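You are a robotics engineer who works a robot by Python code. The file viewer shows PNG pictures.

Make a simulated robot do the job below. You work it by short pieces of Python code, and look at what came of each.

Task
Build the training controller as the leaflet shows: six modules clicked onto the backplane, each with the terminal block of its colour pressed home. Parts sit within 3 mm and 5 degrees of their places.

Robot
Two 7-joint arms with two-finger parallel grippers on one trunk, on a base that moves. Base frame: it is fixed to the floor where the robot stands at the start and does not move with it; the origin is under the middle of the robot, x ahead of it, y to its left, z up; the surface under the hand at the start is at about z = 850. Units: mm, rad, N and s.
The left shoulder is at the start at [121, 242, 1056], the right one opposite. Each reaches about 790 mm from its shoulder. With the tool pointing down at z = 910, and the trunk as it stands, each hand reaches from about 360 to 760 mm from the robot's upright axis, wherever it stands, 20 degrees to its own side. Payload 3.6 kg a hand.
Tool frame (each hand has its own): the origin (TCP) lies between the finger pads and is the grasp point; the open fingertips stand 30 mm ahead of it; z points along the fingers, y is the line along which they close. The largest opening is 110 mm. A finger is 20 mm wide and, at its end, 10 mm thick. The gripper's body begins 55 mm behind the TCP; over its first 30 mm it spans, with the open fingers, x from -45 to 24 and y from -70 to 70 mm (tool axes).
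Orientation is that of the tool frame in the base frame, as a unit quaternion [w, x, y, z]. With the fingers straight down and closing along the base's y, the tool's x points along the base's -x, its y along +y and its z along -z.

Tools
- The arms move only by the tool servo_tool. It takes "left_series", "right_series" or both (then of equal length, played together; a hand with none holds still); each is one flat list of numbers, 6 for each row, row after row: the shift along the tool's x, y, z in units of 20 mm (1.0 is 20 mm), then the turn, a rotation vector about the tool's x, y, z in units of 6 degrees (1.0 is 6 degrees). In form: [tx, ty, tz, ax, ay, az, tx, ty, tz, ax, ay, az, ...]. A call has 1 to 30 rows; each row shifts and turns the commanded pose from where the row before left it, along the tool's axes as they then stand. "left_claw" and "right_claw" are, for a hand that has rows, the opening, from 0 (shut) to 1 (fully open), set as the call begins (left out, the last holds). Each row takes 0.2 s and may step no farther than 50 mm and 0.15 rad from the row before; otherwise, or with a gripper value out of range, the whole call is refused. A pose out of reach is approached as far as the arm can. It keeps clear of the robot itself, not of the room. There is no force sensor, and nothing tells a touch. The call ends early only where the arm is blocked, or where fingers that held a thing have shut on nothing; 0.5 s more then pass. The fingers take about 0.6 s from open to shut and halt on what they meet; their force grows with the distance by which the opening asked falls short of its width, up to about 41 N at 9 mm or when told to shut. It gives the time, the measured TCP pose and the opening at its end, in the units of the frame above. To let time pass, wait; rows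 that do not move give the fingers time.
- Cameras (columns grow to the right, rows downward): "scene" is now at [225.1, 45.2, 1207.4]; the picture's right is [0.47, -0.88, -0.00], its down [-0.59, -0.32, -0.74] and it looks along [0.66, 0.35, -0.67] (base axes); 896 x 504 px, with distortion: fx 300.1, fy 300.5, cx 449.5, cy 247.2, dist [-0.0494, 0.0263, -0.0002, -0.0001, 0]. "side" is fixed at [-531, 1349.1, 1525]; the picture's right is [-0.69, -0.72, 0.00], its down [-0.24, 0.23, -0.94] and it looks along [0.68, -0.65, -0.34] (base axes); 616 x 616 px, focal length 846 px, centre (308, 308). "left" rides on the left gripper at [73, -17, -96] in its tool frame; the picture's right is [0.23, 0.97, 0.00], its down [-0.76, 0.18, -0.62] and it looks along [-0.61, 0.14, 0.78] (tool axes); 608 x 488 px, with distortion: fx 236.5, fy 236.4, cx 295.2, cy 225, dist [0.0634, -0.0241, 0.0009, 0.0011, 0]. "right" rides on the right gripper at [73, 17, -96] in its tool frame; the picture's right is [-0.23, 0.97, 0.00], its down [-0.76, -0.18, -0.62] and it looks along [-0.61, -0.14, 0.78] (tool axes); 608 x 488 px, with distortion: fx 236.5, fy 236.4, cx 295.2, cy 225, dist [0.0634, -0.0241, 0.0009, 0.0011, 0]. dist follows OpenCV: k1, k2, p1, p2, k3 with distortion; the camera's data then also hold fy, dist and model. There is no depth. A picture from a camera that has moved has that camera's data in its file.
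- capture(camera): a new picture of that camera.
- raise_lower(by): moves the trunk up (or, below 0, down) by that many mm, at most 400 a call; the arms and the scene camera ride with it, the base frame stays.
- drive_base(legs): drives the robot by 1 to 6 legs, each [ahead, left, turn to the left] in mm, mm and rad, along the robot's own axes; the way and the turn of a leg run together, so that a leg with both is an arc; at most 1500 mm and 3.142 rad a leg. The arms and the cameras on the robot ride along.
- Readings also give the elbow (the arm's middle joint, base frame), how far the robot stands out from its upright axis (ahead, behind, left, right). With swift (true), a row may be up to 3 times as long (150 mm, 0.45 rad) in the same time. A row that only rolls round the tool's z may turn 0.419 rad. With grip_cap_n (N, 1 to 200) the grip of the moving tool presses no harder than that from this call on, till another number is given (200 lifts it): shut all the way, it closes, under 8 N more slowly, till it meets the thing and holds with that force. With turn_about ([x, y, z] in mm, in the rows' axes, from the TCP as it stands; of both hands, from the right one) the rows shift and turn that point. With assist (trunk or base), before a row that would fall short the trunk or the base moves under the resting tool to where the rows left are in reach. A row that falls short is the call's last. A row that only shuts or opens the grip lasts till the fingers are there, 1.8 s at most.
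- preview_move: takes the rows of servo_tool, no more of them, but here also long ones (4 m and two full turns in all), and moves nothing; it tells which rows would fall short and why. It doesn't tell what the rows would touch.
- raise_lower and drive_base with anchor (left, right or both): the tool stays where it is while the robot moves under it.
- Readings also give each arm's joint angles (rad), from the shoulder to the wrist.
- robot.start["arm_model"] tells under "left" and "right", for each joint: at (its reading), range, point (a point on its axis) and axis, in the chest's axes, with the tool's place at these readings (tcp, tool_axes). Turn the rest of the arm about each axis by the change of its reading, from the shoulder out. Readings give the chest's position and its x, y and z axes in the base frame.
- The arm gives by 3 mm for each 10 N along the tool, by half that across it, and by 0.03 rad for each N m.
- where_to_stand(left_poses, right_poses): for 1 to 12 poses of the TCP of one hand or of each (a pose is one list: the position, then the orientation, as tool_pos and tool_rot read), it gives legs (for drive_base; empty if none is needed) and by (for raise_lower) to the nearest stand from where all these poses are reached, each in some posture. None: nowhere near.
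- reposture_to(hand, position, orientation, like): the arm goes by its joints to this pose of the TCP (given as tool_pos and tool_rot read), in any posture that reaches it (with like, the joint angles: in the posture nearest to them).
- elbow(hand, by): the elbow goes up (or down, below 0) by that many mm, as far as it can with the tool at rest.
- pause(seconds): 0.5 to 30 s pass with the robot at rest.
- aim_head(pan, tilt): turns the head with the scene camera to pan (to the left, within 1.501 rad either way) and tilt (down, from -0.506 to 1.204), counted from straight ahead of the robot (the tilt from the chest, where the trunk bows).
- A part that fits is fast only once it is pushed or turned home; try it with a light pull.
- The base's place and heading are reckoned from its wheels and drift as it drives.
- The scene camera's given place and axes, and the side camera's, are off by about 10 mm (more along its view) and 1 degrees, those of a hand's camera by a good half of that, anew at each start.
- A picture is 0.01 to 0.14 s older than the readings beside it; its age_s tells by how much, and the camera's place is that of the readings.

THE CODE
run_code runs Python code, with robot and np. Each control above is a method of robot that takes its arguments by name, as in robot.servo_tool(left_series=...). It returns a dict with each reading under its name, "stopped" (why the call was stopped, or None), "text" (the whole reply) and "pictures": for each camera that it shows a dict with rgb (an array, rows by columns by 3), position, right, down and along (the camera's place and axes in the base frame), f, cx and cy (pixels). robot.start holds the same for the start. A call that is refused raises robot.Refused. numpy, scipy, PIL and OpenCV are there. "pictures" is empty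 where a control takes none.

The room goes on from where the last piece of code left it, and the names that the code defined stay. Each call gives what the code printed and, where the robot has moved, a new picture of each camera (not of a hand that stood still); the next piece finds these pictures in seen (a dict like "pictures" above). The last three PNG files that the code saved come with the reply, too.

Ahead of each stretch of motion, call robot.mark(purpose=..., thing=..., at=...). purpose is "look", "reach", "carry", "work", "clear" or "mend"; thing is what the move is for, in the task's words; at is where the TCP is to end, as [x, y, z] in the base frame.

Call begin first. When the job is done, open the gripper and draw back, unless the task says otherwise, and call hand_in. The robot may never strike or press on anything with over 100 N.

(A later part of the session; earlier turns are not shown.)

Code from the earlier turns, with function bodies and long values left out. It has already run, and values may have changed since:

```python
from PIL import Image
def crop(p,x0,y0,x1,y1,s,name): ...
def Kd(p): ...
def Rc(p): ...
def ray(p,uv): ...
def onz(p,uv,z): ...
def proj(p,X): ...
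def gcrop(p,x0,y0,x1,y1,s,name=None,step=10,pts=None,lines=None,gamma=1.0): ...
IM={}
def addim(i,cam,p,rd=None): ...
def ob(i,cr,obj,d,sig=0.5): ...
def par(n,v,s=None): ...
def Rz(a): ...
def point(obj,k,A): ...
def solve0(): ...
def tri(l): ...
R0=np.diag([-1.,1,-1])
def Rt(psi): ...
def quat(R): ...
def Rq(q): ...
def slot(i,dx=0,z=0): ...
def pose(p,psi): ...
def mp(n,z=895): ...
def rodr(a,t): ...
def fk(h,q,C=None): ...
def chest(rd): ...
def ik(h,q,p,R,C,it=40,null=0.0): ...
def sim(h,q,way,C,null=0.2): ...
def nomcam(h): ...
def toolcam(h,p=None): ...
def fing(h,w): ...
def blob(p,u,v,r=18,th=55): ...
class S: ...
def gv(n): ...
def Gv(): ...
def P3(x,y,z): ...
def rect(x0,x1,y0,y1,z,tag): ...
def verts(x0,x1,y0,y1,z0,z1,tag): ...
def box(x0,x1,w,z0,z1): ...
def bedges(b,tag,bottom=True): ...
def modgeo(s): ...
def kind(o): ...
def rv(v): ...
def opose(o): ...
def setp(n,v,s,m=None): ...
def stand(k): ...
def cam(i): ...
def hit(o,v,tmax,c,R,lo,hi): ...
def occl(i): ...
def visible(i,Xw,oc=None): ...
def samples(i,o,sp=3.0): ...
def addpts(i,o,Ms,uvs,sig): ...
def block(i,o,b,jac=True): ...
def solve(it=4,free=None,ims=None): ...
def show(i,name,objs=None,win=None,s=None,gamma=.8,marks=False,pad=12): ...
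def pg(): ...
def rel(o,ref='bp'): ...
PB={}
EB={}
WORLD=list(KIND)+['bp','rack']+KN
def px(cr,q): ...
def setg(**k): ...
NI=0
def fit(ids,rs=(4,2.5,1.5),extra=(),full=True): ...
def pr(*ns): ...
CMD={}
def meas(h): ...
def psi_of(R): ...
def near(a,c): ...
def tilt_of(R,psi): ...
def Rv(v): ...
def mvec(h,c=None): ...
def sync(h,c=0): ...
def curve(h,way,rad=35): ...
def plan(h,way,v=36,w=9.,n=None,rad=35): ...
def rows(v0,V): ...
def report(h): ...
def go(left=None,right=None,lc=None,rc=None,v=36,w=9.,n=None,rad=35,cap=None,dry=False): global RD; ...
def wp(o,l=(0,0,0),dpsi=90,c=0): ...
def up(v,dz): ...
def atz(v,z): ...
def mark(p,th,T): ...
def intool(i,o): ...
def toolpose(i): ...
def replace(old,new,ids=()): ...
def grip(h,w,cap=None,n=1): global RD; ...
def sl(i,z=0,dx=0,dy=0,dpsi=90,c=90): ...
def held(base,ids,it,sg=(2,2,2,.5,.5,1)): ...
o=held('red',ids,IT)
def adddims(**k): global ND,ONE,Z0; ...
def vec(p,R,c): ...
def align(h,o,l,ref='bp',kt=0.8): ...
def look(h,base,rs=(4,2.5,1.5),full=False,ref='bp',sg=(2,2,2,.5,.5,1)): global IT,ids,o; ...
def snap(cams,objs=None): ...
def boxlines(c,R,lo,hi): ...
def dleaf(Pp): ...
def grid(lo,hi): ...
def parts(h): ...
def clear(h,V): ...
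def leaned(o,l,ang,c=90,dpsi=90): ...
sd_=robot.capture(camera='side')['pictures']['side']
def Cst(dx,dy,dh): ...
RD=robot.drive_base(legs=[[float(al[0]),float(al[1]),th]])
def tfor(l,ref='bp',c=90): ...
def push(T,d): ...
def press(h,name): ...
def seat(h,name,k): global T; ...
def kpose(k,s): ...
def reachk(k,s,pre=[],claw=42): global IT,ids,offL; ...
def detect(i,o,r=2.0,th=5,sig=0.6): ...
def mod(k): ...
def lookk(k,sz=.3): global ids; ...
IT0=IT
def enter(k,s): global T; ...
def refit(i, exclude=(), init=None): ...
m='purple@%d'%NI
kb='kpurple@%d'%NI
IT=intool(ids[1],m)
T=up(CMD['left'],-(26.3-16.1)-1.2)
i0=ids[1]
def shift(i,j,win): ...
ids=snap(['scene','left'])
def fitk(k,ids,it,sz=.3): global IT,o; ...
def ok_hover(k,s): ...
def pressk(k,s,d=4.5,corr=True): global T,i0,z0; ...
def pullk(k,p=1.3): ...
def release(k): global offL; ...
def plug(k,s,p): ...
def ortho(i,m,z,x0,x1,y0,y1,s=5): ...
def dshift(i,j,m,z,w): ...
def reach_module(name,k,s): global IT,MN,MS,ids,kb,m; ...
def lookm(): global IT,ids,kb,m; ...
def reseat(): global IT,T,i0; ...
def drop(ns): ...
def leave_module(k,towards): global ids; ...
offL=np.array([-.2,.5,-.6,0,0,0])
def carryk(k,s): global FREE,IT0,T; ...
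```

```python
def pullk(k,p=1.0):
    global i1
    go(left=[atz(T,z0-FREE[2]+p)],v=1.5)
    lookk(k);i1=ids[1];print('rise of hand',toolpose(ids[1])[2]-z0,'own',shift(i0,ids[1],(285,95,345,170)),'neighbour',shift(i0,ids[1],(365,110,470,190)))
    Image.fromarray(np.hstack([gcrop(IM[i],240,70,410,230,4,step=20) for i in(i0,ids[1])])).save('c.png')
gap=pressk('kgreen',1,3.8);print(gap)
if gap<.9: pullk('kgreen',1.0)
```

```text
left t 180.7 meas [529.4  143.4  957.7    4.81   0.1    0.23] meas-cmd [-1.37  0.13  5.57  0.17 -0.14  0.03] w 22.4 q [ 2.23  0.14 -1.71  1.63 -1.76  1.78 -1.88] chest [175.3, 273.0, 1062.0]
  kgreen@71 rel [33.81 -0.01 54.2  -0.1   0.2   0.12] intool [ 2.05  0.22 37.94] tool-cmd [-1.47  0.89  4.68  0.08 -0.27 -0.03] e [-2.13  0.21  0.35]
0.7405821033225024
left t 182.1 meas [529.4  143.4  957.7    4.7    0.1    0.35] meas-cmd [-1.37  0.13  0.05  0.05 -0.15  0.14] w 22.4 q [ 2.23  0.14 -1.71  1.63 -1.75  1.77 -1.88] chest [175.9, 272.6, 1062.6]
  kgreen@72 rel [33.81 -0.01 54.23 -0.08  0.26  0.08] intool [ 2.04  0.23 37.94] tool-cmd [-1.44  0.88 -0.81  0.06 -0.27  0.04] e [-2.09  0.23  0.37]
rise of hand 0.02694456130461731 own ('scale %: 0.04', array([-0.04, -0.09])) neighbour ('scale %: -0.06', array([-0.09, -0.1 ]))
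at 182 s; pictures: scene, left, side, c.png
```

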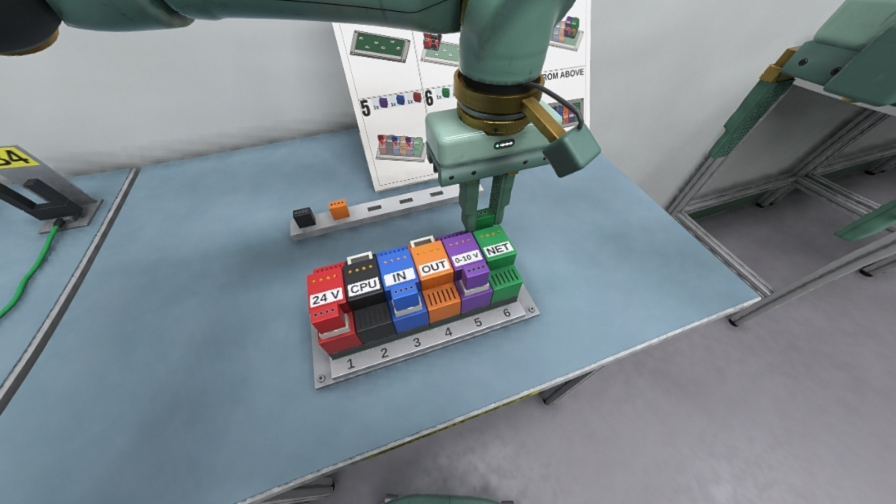

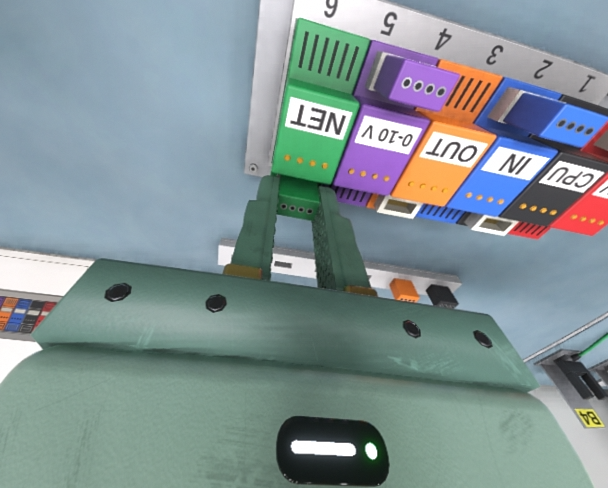

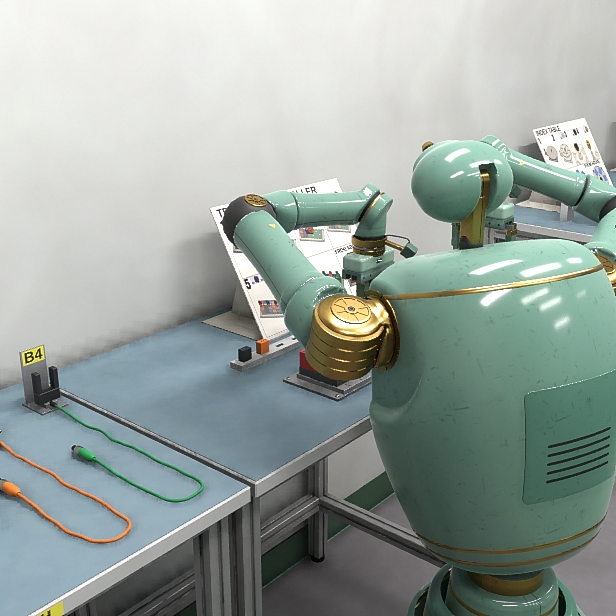

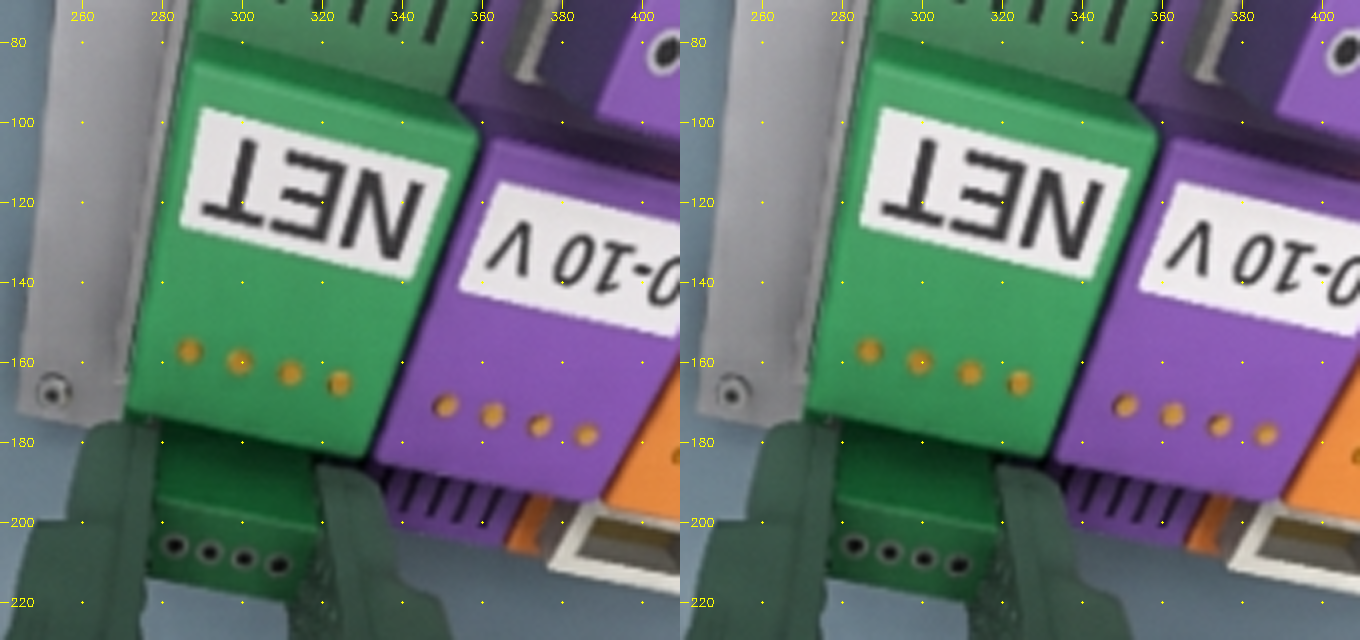

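```python
def release(k):
    global offL,SP
    mark('clear',k[1:]+' terminal block',up(T,55))
    a=mvec('left')[2];grip('left',42)
    j=snap(['left'])[0];refit(j);SP=toolpose(j)[2]-toolpose(i1)[2]
    print('sprang up by',mvec('left')[2]-a,toolpose(j)-toolpose(i1),'neutral now',toolpose(j)[2]-CMD['left'][2],'before',FREE[2])
    offL=np.array([-.4,.1,-.2,.15,0,0])
    return [up(CMD['left'],62)]
pre_=release('kgreen')
assert SP>.7
reachk('korange',1,pre_)
```

```text
left t 182.7 meas [530.7  142.8  959.2    4.81   0.1    0.35] meas-cmd [-0.07 -0.47  1.55  0.17 -0.15  0.14] w 41.8 q [ 2.23  0.14 -1.71  1.62 -1.75  1.78 -1.89] chest [176.2, 272.8, 1062.7]
sprang up by 1.5 [ 1.73 -0.39  1.63  0.02 -0.01  0.02] neutral now 0.8228676651027627 before 0.16620653149357167
{'cam': np.float64(172.4), 'body': np.float64(66.1), 'back': np.float64(50.2), 'fing': np.float64(41.3), 'wrist': np.float64(88.9)}
left t 186.4 meas [650.9  322.5  899.4    4.81  -0.11  -0.12] meas-cmd [ 0.04  1.61 -0.69 -0.11 -0.11 -0.12] w 41.8 q [ 2.18  0.67 -1.9   1.76 -1.85  1.68 -2.25] chest [176.2, 273.0, 1062.7]
[ 3.38 -1.44 36.55] [ 0.29  1.67 -1.15 -0.14 -0.17 -0.12] [-1.7  -1.19 -1.04 -0.02 -0.02 -0.05]
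a.png left74 crop (130, 110, 4)
at 186 s; pictures: scene, left, side, a.png
```

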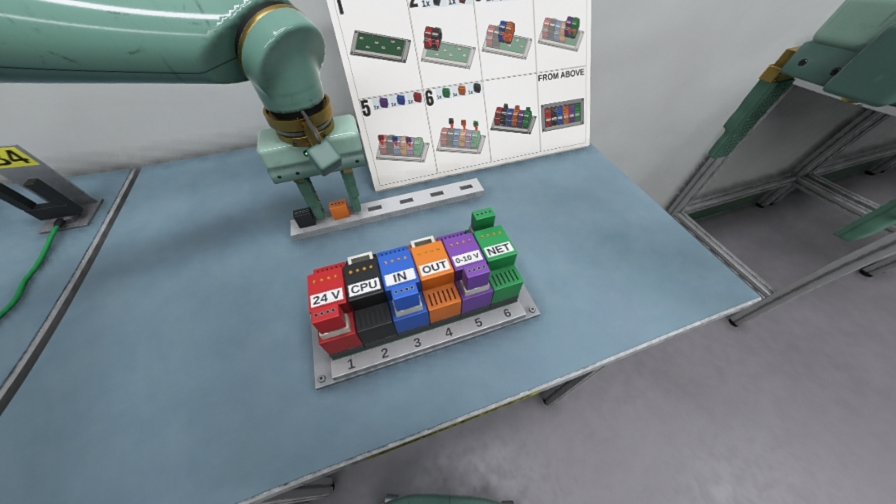

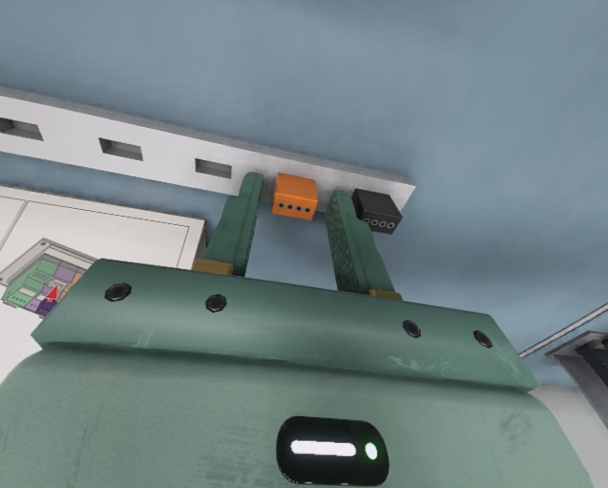

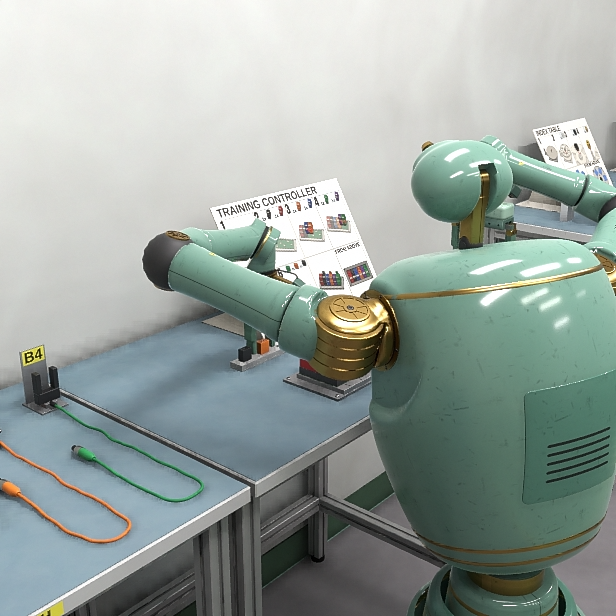

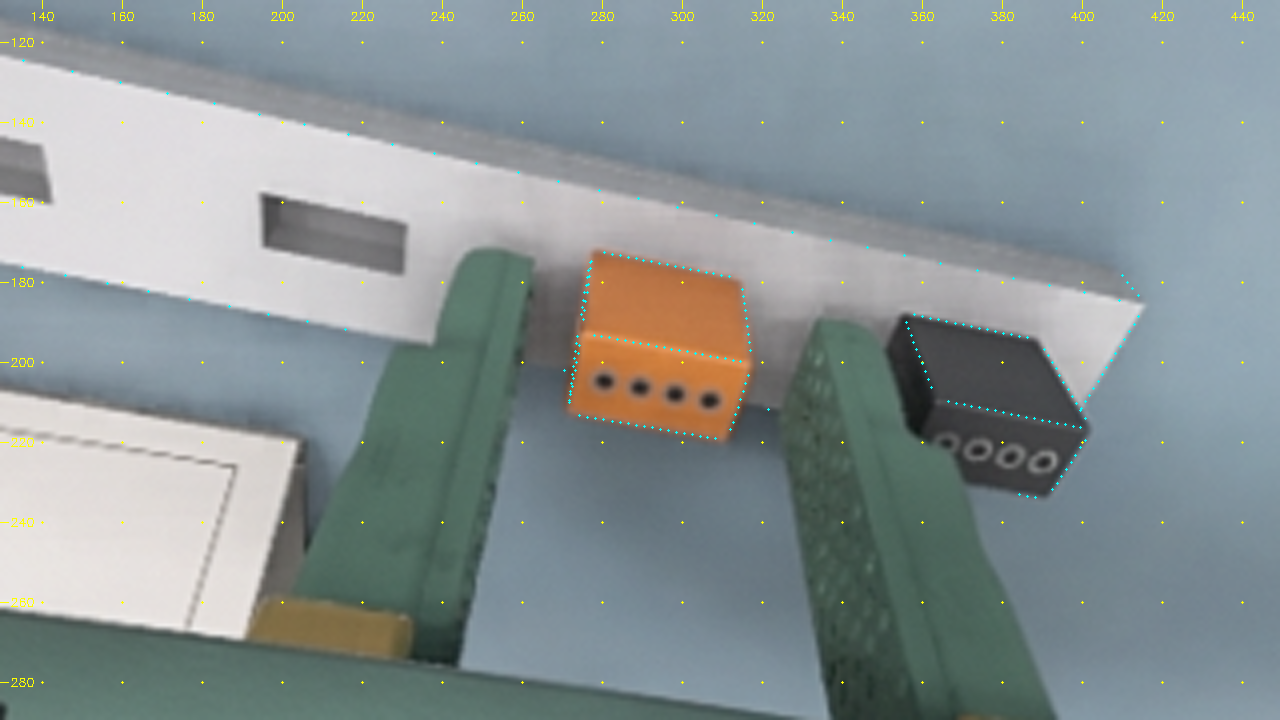

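```python
def centre():
    global IT
    d=IT[0][1]-.25
    if abs(d)>.9:
        c0=CMD['left'].copy();c0[:3]+=Rv(c0)@[0,d,0];go(left=[c0],n=1)
def plug(k,s,p):
    centre();carryk(k,s);ok_hover(k,s)
    enter(k,s);r=rel(o,mod(k));assert r[2]<gv('sh')+5.2 and abs(r[0]-s*34)<1.2 and abs(r[1])<1.2
    gap=pressk(k,s,3.8);print('gap',gap);assert gap<1.0
    pullk(k,p)
plug('korange',1,.55)
```

```text
left t 187.0 meas [649.5  319.6  899.8    4.7   -0.22  -0.12] meas-cmd [-1.51  0.39 -0.29 -0.22 -0.22 -0.12] w 41.8 q [ 2.18  0.66 -1.89  1.76 -1.86  1.68 -2.24] chest [176.2, 273.0, 1062.7]
left t 188.0 meas [649.8  319.5  900.     5.04   0.     0.  ] meas-cmd [-1.21  0.29 -0.09  0.12  0.    0.  ] w 22.7 q [ 2.18  0.66 -1.89  1.76 -1.85  1.69 -2.24] chest [176.1, 273.1, 1062.7]
left t 191.4 meas [524.4  216.6  971.     4.01  -0.23  -0.01] meas-cmd [-0.61  0.09 -0.1   0.01 -0.04 -0.02] w 22.7 q [ 2.28  0.38 -1.7   1.9  -1.75  1.78 -1.86] chest [176.2, 272.9, 1062.7]
  korange@75 rel [35.14  1.14 69.03 -0.31  0.37 -1.23] intool [ 2.2   0.22 36.34] tool-cmd [-0.89  1.23 -0.93  0.   -0.14 -0.12] e [-0.48  0.27 -0.53]
a.png left75 crop (200, 40, 4)
left t 193.0 meas [521.9  215.1  957.8    5.04  -0.33  -0.24] meas-cmd [-1.88 -0.07 -1.24 -0.2  -0.38 -0.02] w 22.7 q [ 2.25  0.37 -1.71  1.92 -1.77  1.76 -1.81] chest [176.2, 272.9, 1062.7]
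  korange@76 rel [33.35 -0.13 56.47 -0.3   0.76 -0.11] intool [ 2.65  0.2  36.15] tool-cmd [-1.09  1.23 -1.61 -0.15 -0.38 -0.14] e [-0.92 -0.41 -0.58]
left t 194.1 meas [522.7  214.7  955.2    5.04   0.01  -0.11] meas-cmd [-1.45 -0.58  3.46 -0.2  -0.05  0.11] w 22.7 q [ 2.25  0.37 -1.71  1.91 -1.77  1.76 -1.81] chest [176.4, 271.0, 1061.7]
  korange@77 rel [33.84  0.16 53.86 -0.12  0.34 -0.16] intool [ 2.15  0.22 36.37] tool-cmd [-1.37  1.25  3.28 -0.19 -0.17  0.04] e [-0.15  0.02 -0.15]
gap 0.3973447038371489
left t 195.2 meas [522.6  214.6  955.2    4.93   0.12  -0.11] meas-cmd [-1.55 -0.68 -1.31 -0.31  0.07  0.11] w 22.7 q [ 2.25  0.37 -1.71  1.91 -1.77  1.76 -1.82] chest [176.8, 271.1, 1061.4]
  korange@78 rel [33.79  0.14 53.91 -0.01  0.31 -0.16] intool [ 2.19  0.22 36.34] tool-cmd [-1.36  1.16 -1.46 -0.21 -0.05  0.06] e [-0.02 -0.04 -0.15]
rise of hand 0.02114496569788571 own ('scale %: 0.02', array([ 0.04, -0.04])) neighbour ('scale %: -0.09', array([-0. , -0.1]))
at 195 s; pictures: scene, left, side, a.png, c.png
```

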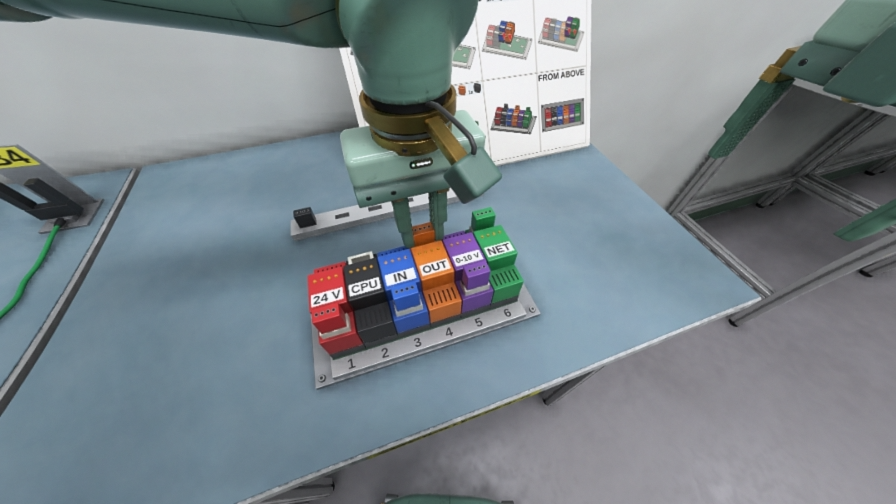

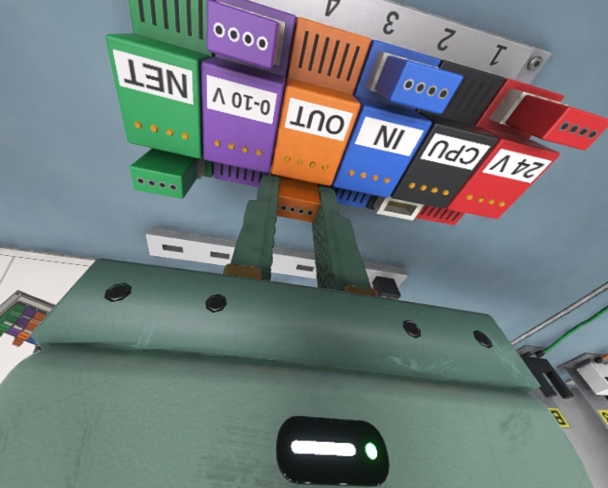

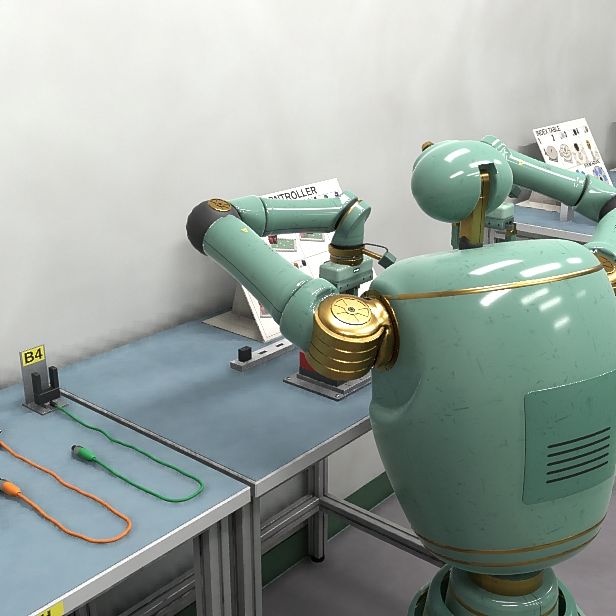

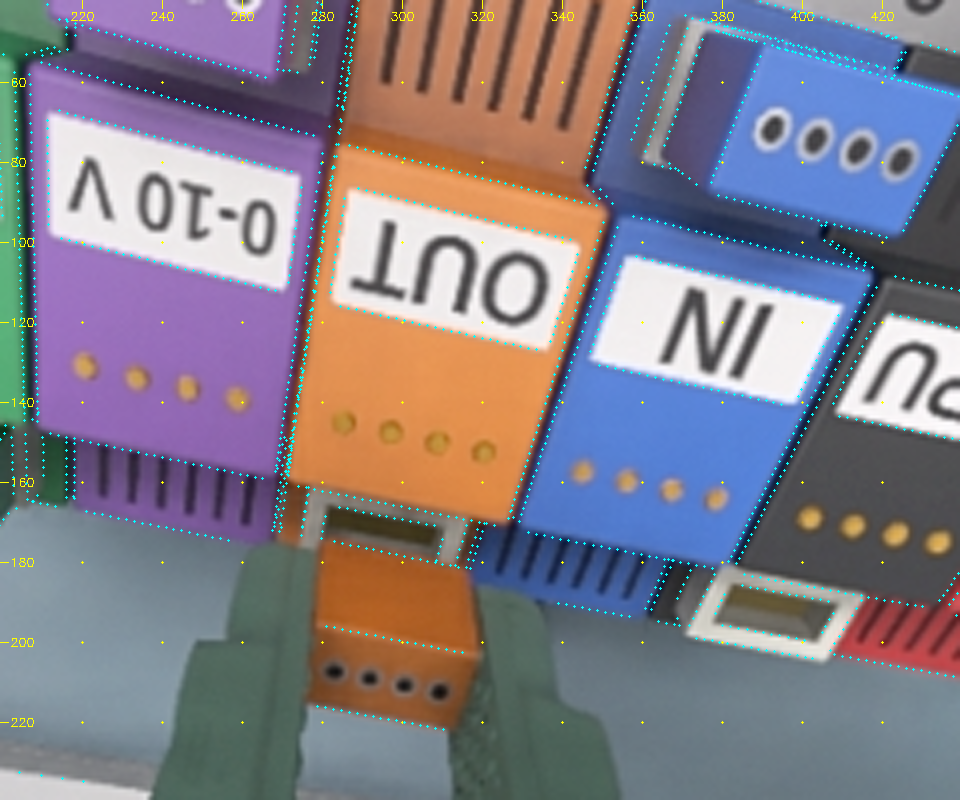

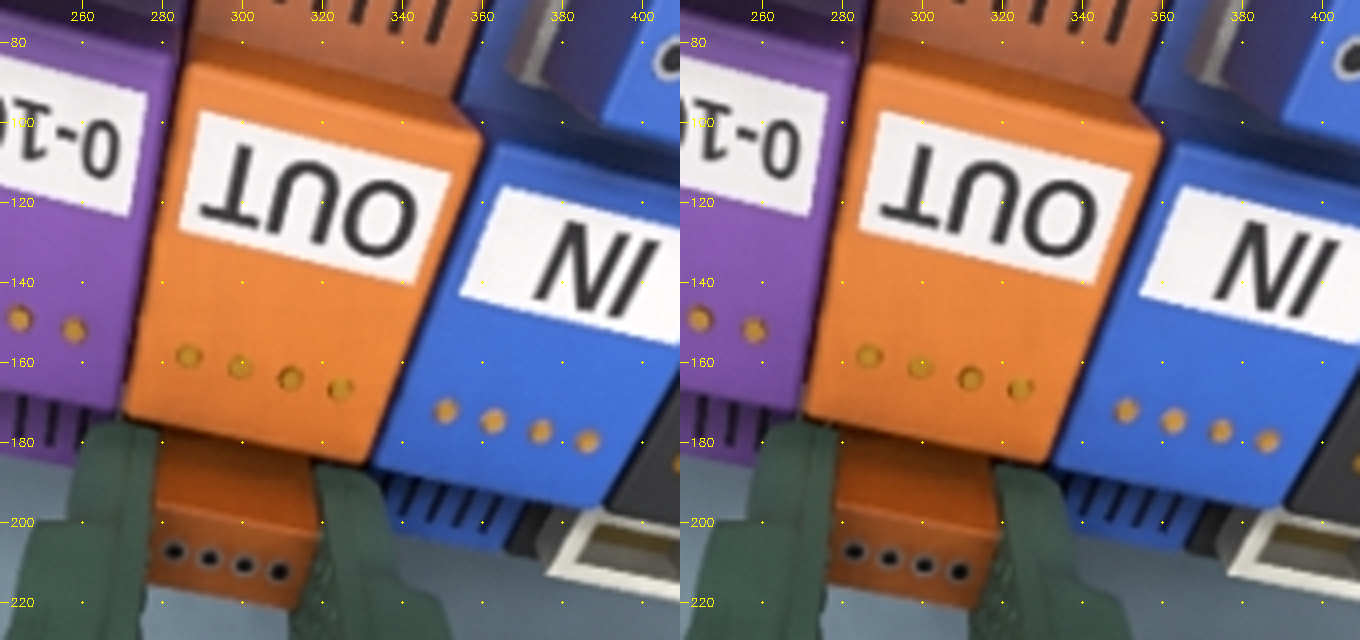

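```python
pre_=release('korange')
assert SP>.7
offL=np.array([0,1.4,-.9,0,0,0])
reachk('kblack',1,pre_)
```

```text
left t 195.9 meas [522.8  214.7  957.2    5.27   0.13  -0.22] meas-cmd [-1.35 -0.58  0.69  0.03  0.07 -0.  ] w 41.7 q [ 2.25  0.36 -1.71  1.9  -1.77  1.76 -1.81] chest [177.5, 272.8, 1060.0]
sprang up by 2.0 [ 1.24 -1.07  0.95  0.26  0.05 -0.17] neutral now -0.5097856494749067 before -0.9320519083229328
{'cam': np.float64(187.6), 'body': np.float64(73.5), 'back': np.float64(62.7), 'fing': np.float64(53.2), 'wrist': np.float64(116.0)}
left t 199.3 meas [643.9  369.8  900.5    5.27  -0.11  -0.12] meas-cmd [-2.09  0.6  -0.3   0.2  -0.11 -0.12] w 41.7 q [ 2.21  0.81 -1.92  1.87 -1.89  1.7  -2.28] chest [177.5, 272.9, 1060.0]
[ 0.71  1.24 37.11] [-1.81  0.14 -1.28  0.23 -0.19 -0.22] [-0.15  0.67 -0.28 -0.02 -0.04  0.01]
a.png left80 crop (130, 110, 4)
at 199 s; pictures: scene, left, side, a.png
```

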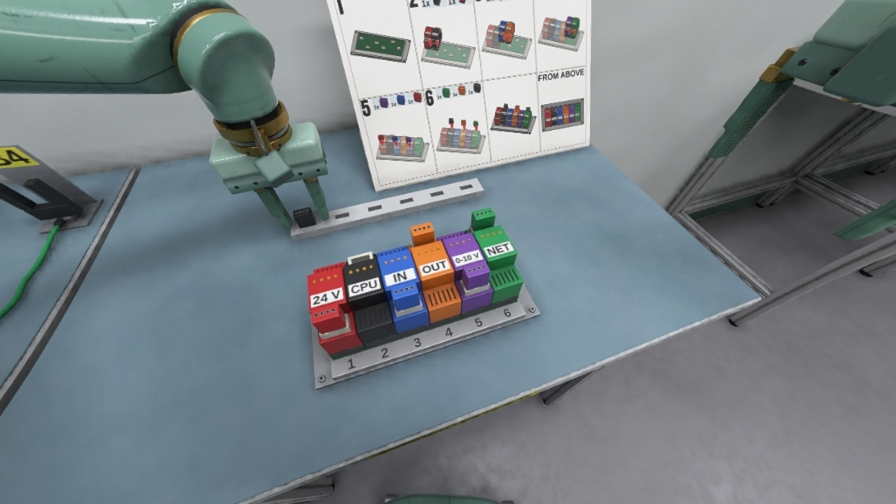

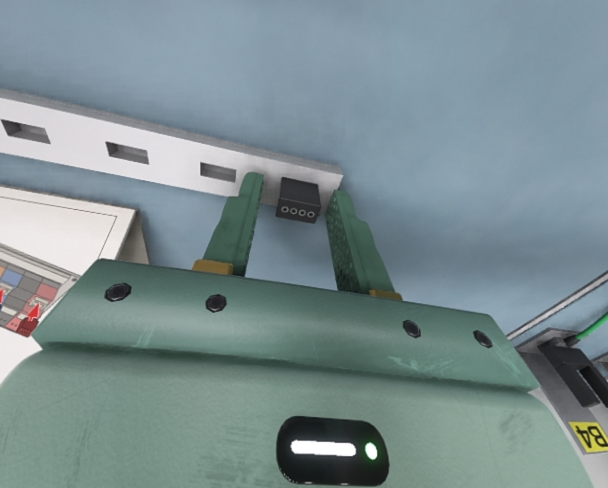

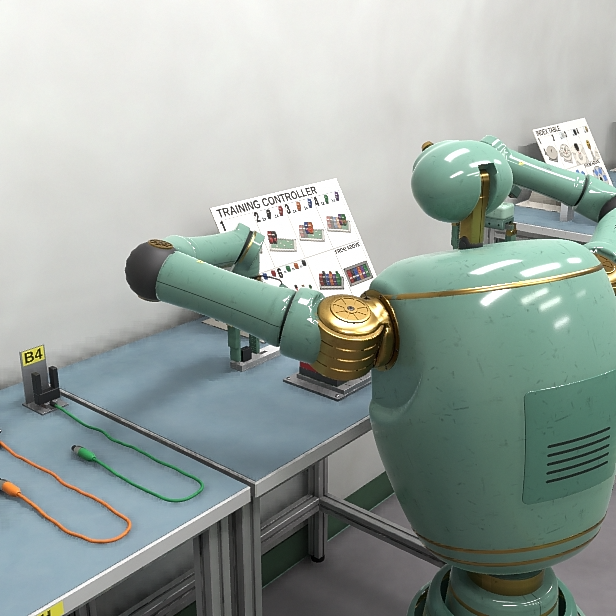

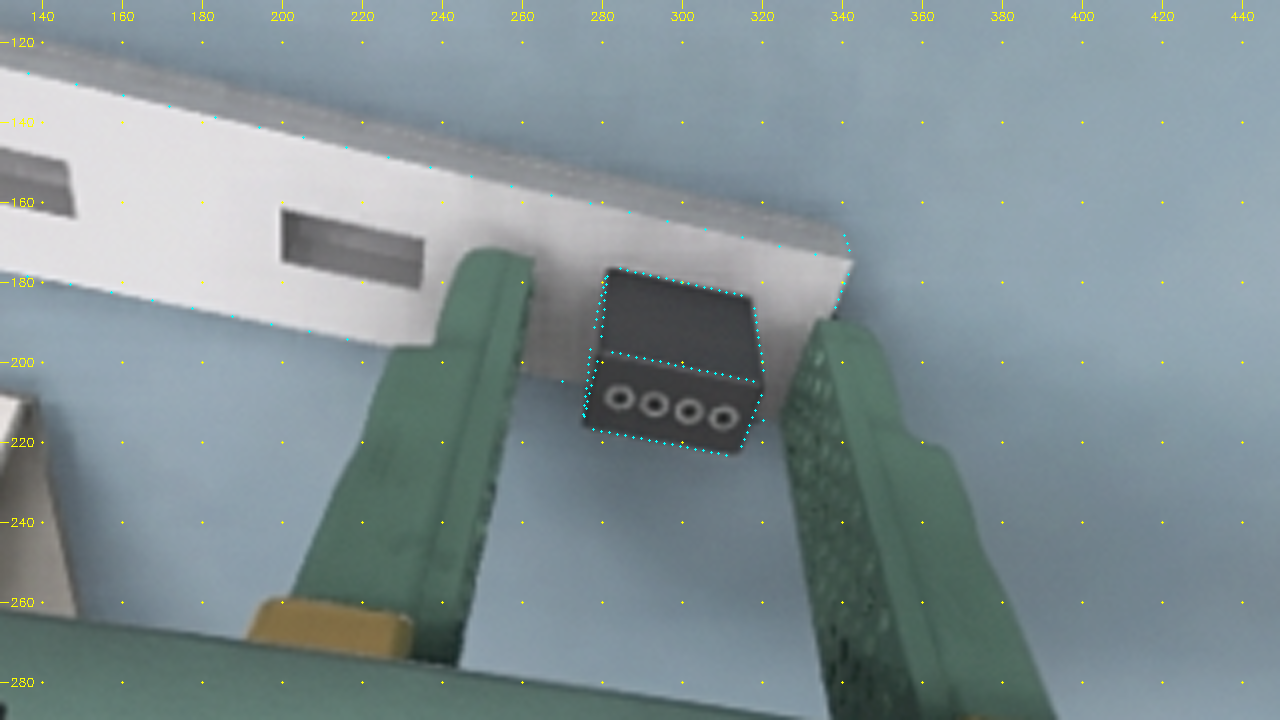

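```python
d=np.array([IT[0][0]-2.6,IT[0][1]-.25,0]);c0=CMD['left'].copy();c0[:3]+=Rv(c0)@d;go(left=[c0],n=1)
ids=snap(['scene','left']);fit(ids,full=False);IT=intool(ids[1],'kblack');print(IT[0]);IT=(IT[0],R0.copy())
carryk('kblack',1);ok_hover('kblack',1)
enter('kblack',1);r=rel(o,mod('kblack'));assert r[2]<gv('sh')+5.2 and abs(r[0]-34)<1.2 and abs(r[1])<1.2
gap=pressk('kblack',1,3.8);print('gap',gap);assert gap<1.0
pullk('kblack',.55)
```

```text
left t 199.8 meas [645.5  370.3  899.     5.27  -0.11  -0.12] meas-cmd [-2.28 -0.05 -1.8   0.2  -0.11 -0.12] w 41.7 q [ 2.21  0.81 -1.92  1.86 -1.89  1.7  -2.29] chest [177.6, 272.8, 1060.0]
[ 3.04  0.76 36.34]
left t 200.6 meas [644.8  369.1  900.1    5.27  -0.11  -0.12] meas-cmd [-2.98 -1.25 -0.7   0.2  -0.11 -0.12] w 22.6 q [ 2.21  0.81 -1.92  1.86 -1.89  1.71 -2.29] chest [177.5, 272.8, 1060.0]
left t 203.9 meas [519.3  287.3  970.9    5.27  -0.25   0.45] meas-cmd [ 0.84 -0.65 -0.11 -0.21 -0.15 -0.02] w 22.6 q [ 2.32  0.61 -1.72  2.11 -1.73  1.78 -1.86] chest [177.3, 272.8, 1060.5]
  kblack@82 rel [35.23  0.2  68.35 -0.12  0.23 -0.23] intool [ 2.99  0.17 36.19] tool-cmd [ 0.36  0.43 -1.56 -0.12 -0.14 -0.18] e [-0.22 -1.32 -0.21]
a.png left82 crop (200, 40, 4)
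left t 205.6 meas [516.7  287.4  957.9    5.73  -0.24   0.22] meas-cmd [-0.31 -0.15 -1.74  0.02 -0.24 -0.1 ] w 22.6 q [ 2.29  0.6  -1.73  2.13 -1.76  1.76 -1.82] chest [177.6, 273.0, 1060.4]
  kblack@83 rel [33.72  0.05 56.62 -0.08  0.08  0.28] intool [ 2.83  0.16 36.28] tool-cmd [-0.02  0.47 -1.8   0.15 -0.14 -0.16] e [-1.46 -0.97  0.08]
left t 206.7 meas [516.1  288.   957.2    5.73  -0.11  -0.12] meas-cmd [-1.06  0.47  4.86  0.02 -0.11 -0.43] w 22.6 q [ 2.29  0.6  -1.73  2.13 -1.76  1.76 -1.82] chest [176.3, 273.3, 1061.6]
  kblack@84 rel [33.95  0.41 53.9   0.02 -0.28  0.27] intool [ 2.88  0.18 36.2 ] tool-cmd [-0.16  0.76  2.71  0.15 -0.01 -0.5 ] e [-1.31 -0.8  -0.68]
gap 0.44374986358639745
left t 207.8 meas [516.1  288.   957.2    5.62   0.01  -0.11] meas-cmd [-1.06  0.47  0.04 -0.1   0.01 -0.43] w 22.6 q [ 2.29  0.6  -1.73  2.13 -1.76  1.76 -1.82] chest [175.7, 272.7, 1062.2]
  kblack@85 rel [33.98  0.36 53.89  0.04 -0.26  0.22] intool [ 2.88  0.17 36.19] tool-cmd [-0.11  0.72 -2.13  0.08  0.01 -0.47] e [-1.25 -0.79 -0.68]
rise of hand -0.024590087354226853 own ('scale %: -0.03', array([-0.03, -0.04])) neighbour ('scale %: 0.01', array([-0.06, -0.08]))
at 208 s; pictures: scene, left, side, a.png, c.png
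```

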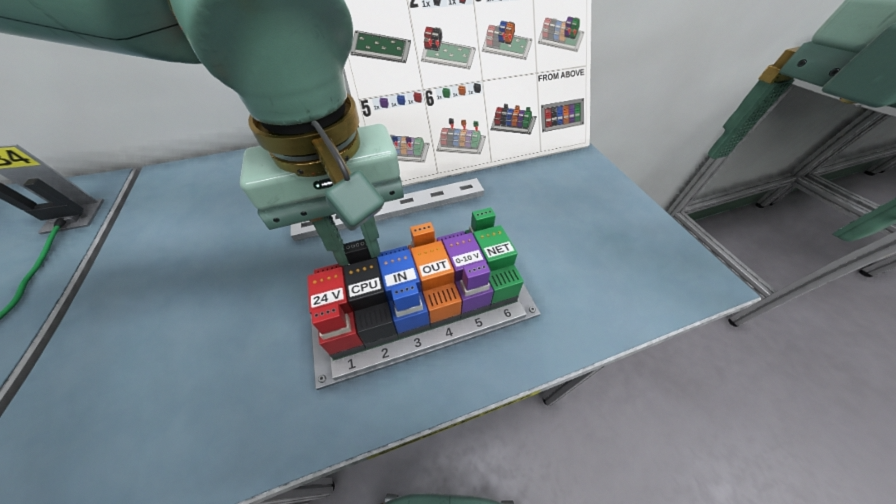

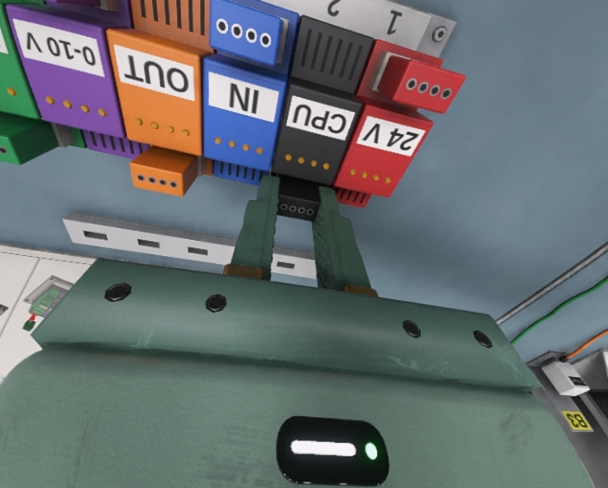

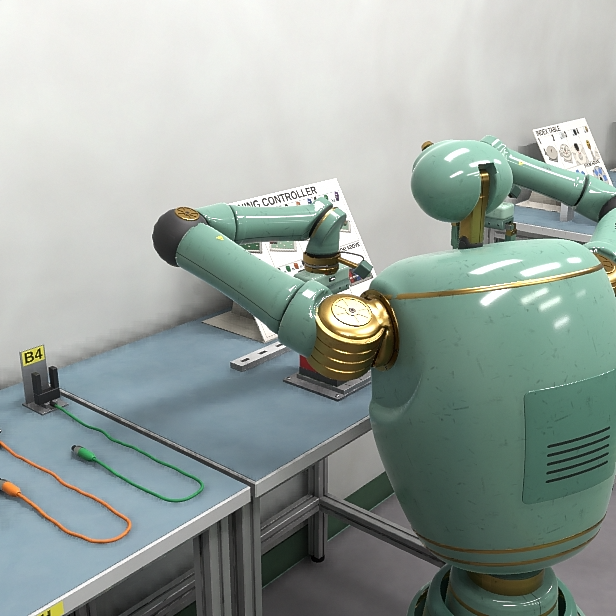

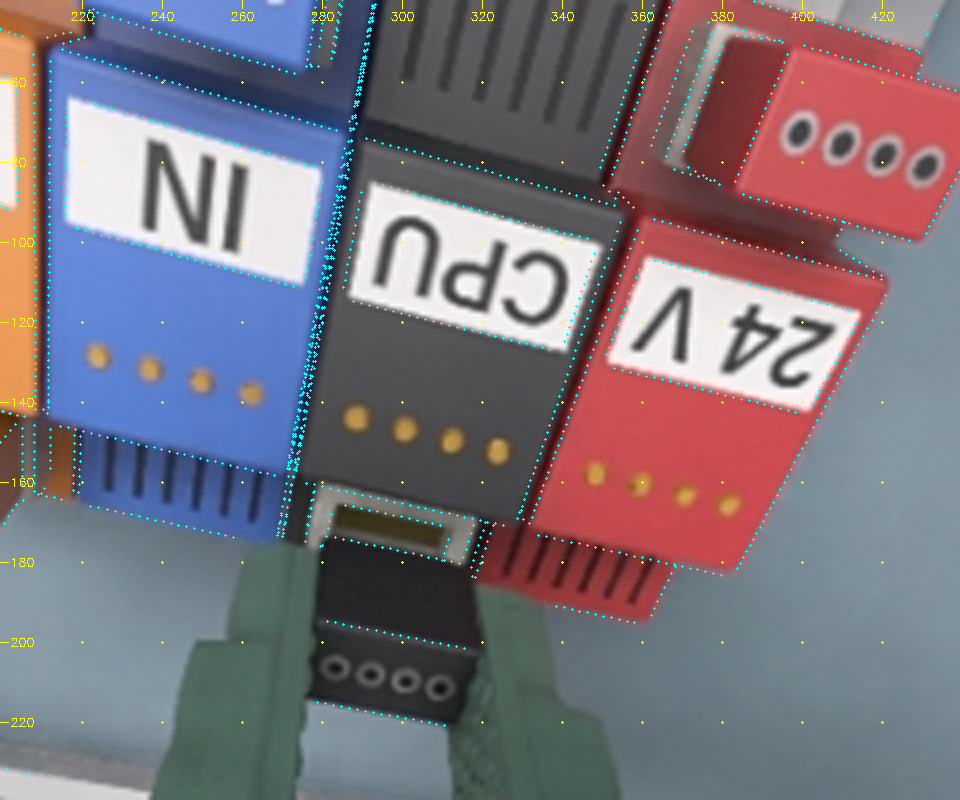

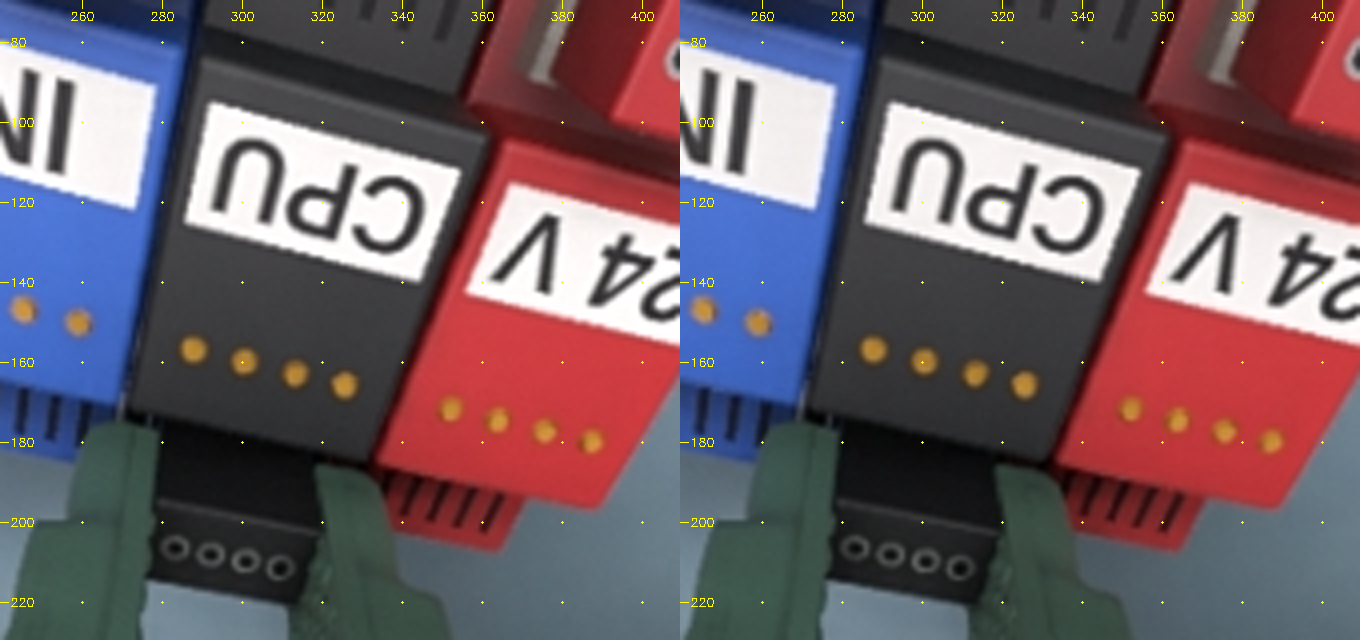

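```python
pre_=release('kblack')
assert SP>.7
E_=[500,440,1060,5,0,0]
mark('clear','training controller',E_)
go(left=pre_+[E_],v=26,rad=22)
ids=snap(['scene','left']);refit(ids[1]);fit(ids,rs=(2,1.5),full=True)
for n,k in(('red',1),('black',2),('blue',3),('orange',4),('purple',5),('green',6)):
    w=mod('k'+n);kk=[a for a in WORLD if a.split('@')[0]=='k'+n][0];s=-1 if k%2 else 1
    print(n,'module off',rel(w)-[0,(3.5-k)*36,gv('pH'),0,0,0],'block off',rel(kk,w)-[34*s,0,gv('sh'),0,0,0])
show(ids[0],'a.png',win=(295,195,550,395))
crop(IM[ids[0]],270,15,610,395,3,'b.png')
sd_=robot.capture(camera='side')['pictures']['side'];crop(sd_,200,280,400,420,6,'c.png')
```

```text
left t 208.4 meas [515.9  285.4  956.1    5.62   0.01  -0.11] meas-cmd [-1.26 -2.13 -1.06 -0.1   0.01 -0.43] w 41.6 q [ 2.29  0.6  -1.73  2.13 -1.76  1.76 -1.81] chest [175.4, 272.4, 1062.3]
sprang up by -1.1000000000000227 [-0.72 -1.1   0.45 -0.07 -0.03 -0.02] neutral now -1.6790310650748097 before -1.5587590931435216
Traceback (most recent call last):
  File "code75", line 3, in <module>
    assert SP>.7
           ^^^^^
AssertionError
at 208 s; pictures: scene, left, side
```

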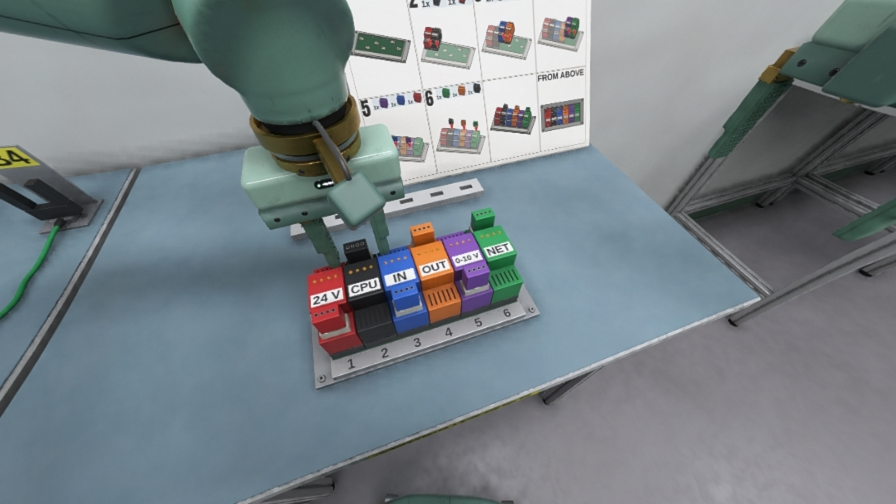

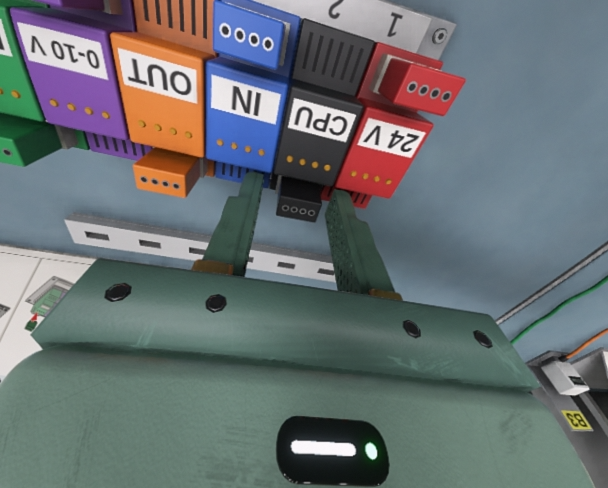

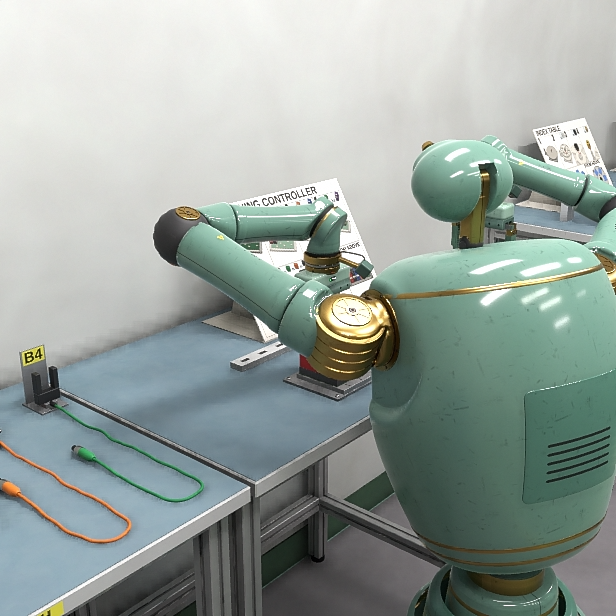

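```python
for n in(83,84,85,86): print(n,'black',dshift('left82','left%d'%n,'black@14',66,(-19,18,-14,14)),'red',dshift('left82','left%d'%n,mod('kred'),66,(-19,18,-14,14)),'blue',dshift('left82','left%d'%n,'blue@19',66,(-19,18,-14,14)))
it=intool('left86',o)[0];print(it)
mark('work','black terminal block',T)
c0=CMD['left'].copy();c0[:3]+=Rv(c0)@[0,it[1]-.2,0];go(left=[c0],n=1)
grip('left',0)
i0=snap(['left'])[0];refit(i0)
go(left=[up(c0,.95)],n=2)
i1=snap(['left'])[0];refit(i1);print('rise',toolpose(i1)-toolpose(i0),'own',shift(i0,i1,(285,95,345,170)),'neighbour',shift(i0,i1,(180,75,275,165)))
```

```text
83 black [ 0.01 -0.02] red [ 0.06 -0.02] blue [0.01 0.  ]
84 black [ 0.03 -0.01] red [ 0.08 -0.02] blue [ 0.01 -0.01]
85 black [0.03 0.02] red [0.06 0.05] blue [0.02 0.02]
86 black [0.03 0.07] red [0.03 0.12] blue [0.02 0.04]
[ 2.06  1.21 36.65]
left t 209.2 meas [515.9  287.9  955.2    5.73   0.01  -0.11] meas-cmd [-1.16 -0.63 -1.96  0.02  0.01 -0.43] w 41.6 q [ 2.29  0.6  -1.73  2.13 -1.76  1.76 -1.81] chest [175.4, 272.4, 1062.3]
left t 210.0 meas [515.7  287.7  955.5    5.73  -0.01   0.11] meas-cmd [-1.36 -0.83 -1.66  0.02 -0.01 -0.2 ] w 22.7 q [ 2.29  0.6  -1.73  2.13 -1.76  1.76 -1.82] chest [176.1, 272.2, 1061.8]
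left t 210.8 meas [516.4  285.8  958.6    5.73   0.     0.  ] meas-cmd [-0.66 -2.73  0.49  0.02  0.   -0.31] w 22.7 q [ 2.29  0.6  -1.73  2.13 -1.76  1.76 -1.82] chest [176.2, 272.1, 1061.7]
rise [ 0.25 -0.22  1.6  -0.04 -0.06 -0.01] own ('scale %: -0.74', array([ 0.41, -1.48])) neighbour ('scale %: -0.97', array([ 1.29, -1.4 ]))
at 211 s; pictures: scene, left, side
```

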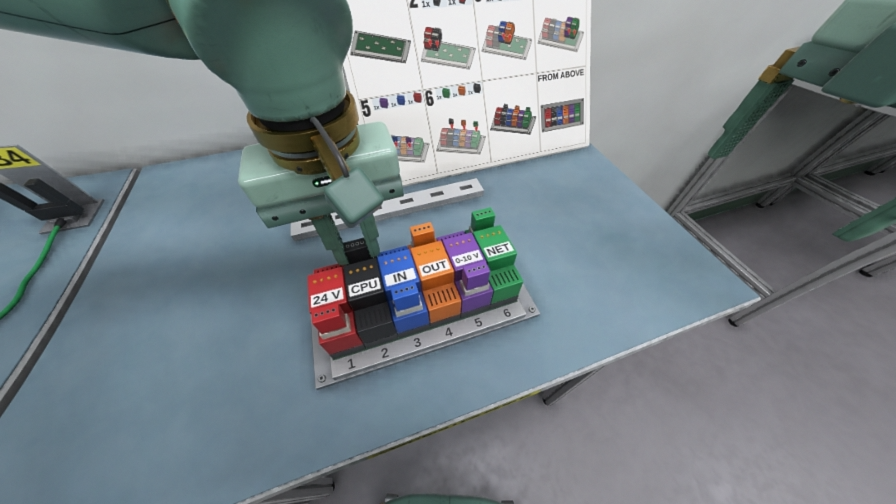

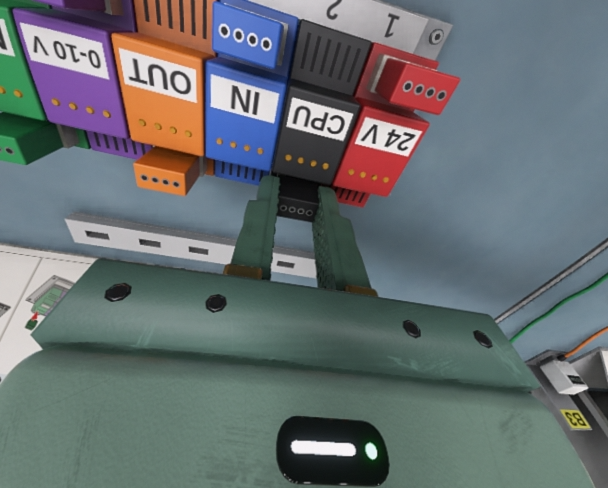

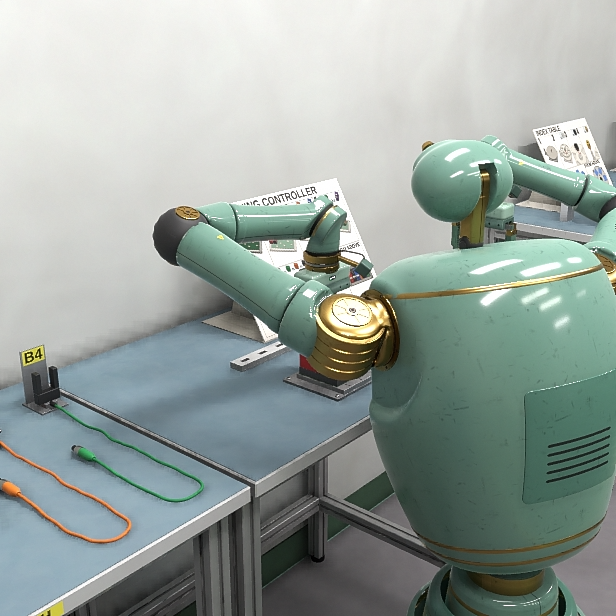

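```python
print(i0,i1)
for nm,s,seq in(('kblack',1,(84,85,86,87,88)),('korange',1,(77,78,79,82,86)),('kgreen',1,(71,72,73,75,78))):
    for n in seq[1:]:
        i,j='left%d'%seq[0],'left%d'%n
        try: print(nm,n,'block top',dshift(i,j,mod(nm),78.1,(30.5,37.5,-9,9)),'module top',dshift(i,j,mod(nm),66,(-19,18,-14,14)),'tool',toolpose(j)-toolpose(i))
        except Exception as e: print(nm,n,'fail')
Image.fromarray(np.hstack([gcrop(IM['left%d'%n],265,160,335,230,5,step=20) for n in(85,86,87,88)])).save('a.png')
```

```text
left87 left88
kblack 85 block top [-0.05  0.03] module top [-0.01  0.03] tool [ 0.05 -0.04 -0.02 -0.07  0.02  0.02]
kblack 86 block top [-0.02  0.04] module top [0.   0.08] tool [-0.67 -1.14  0.43 -0.13 -0.01  0.01]
kblack 87 block top [-0.    0.07] module top [0.   0.09] tool [-1.29 -0.17  0.95 -0.07  0.12  0.15]
kblack 88 fail
korange 78 block top [-0.05  0.  ] module top [-0.02 -0.01] tool [ 0.01 -0.09  0.02 -0.02  0.11  0.02]
korange 79 block top [0.04 0.04] module top [ 0.04 -0.03] tool [ 1.24 -1.16  0.97  0.24  0.16 -0.15]
korange 82 block top [-0.52 -0.02] module top [-0.44 -0.04] tool [-3.96 71.86 14.42  0.32 -0.12  0.46]
korange 86 block top [-0.61  0.08] module top [-0.46 -0.03] tool [-6.45 70.62  0.45  0.68  0.09  0.01]
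kgreen 72 block top [-0.01  0.04] module top [-0.01 -0.01] tool [ 0.03 -0.01  0.03 -0.02  0.    0.07]
kgreen 73 block top [0.04 0.01] module top [-0.01 -0.04] tool [ 1.77 -0.4   1.66  0.01 -0.01  0.09]
kgreen 75 block top [-0.38 -0.14] module top [-0.31 -0.  ] tool [-5.18 73.57 13.36 -0.71 -0.3  -0.28]
kgreen 78 block top [-0.41 -0.07] module top [-0.31 -0.  ] tool [-6.52 72.27 -1.77  0.31  0.02 -0.34]
at 211 s; pictures: a.png
```

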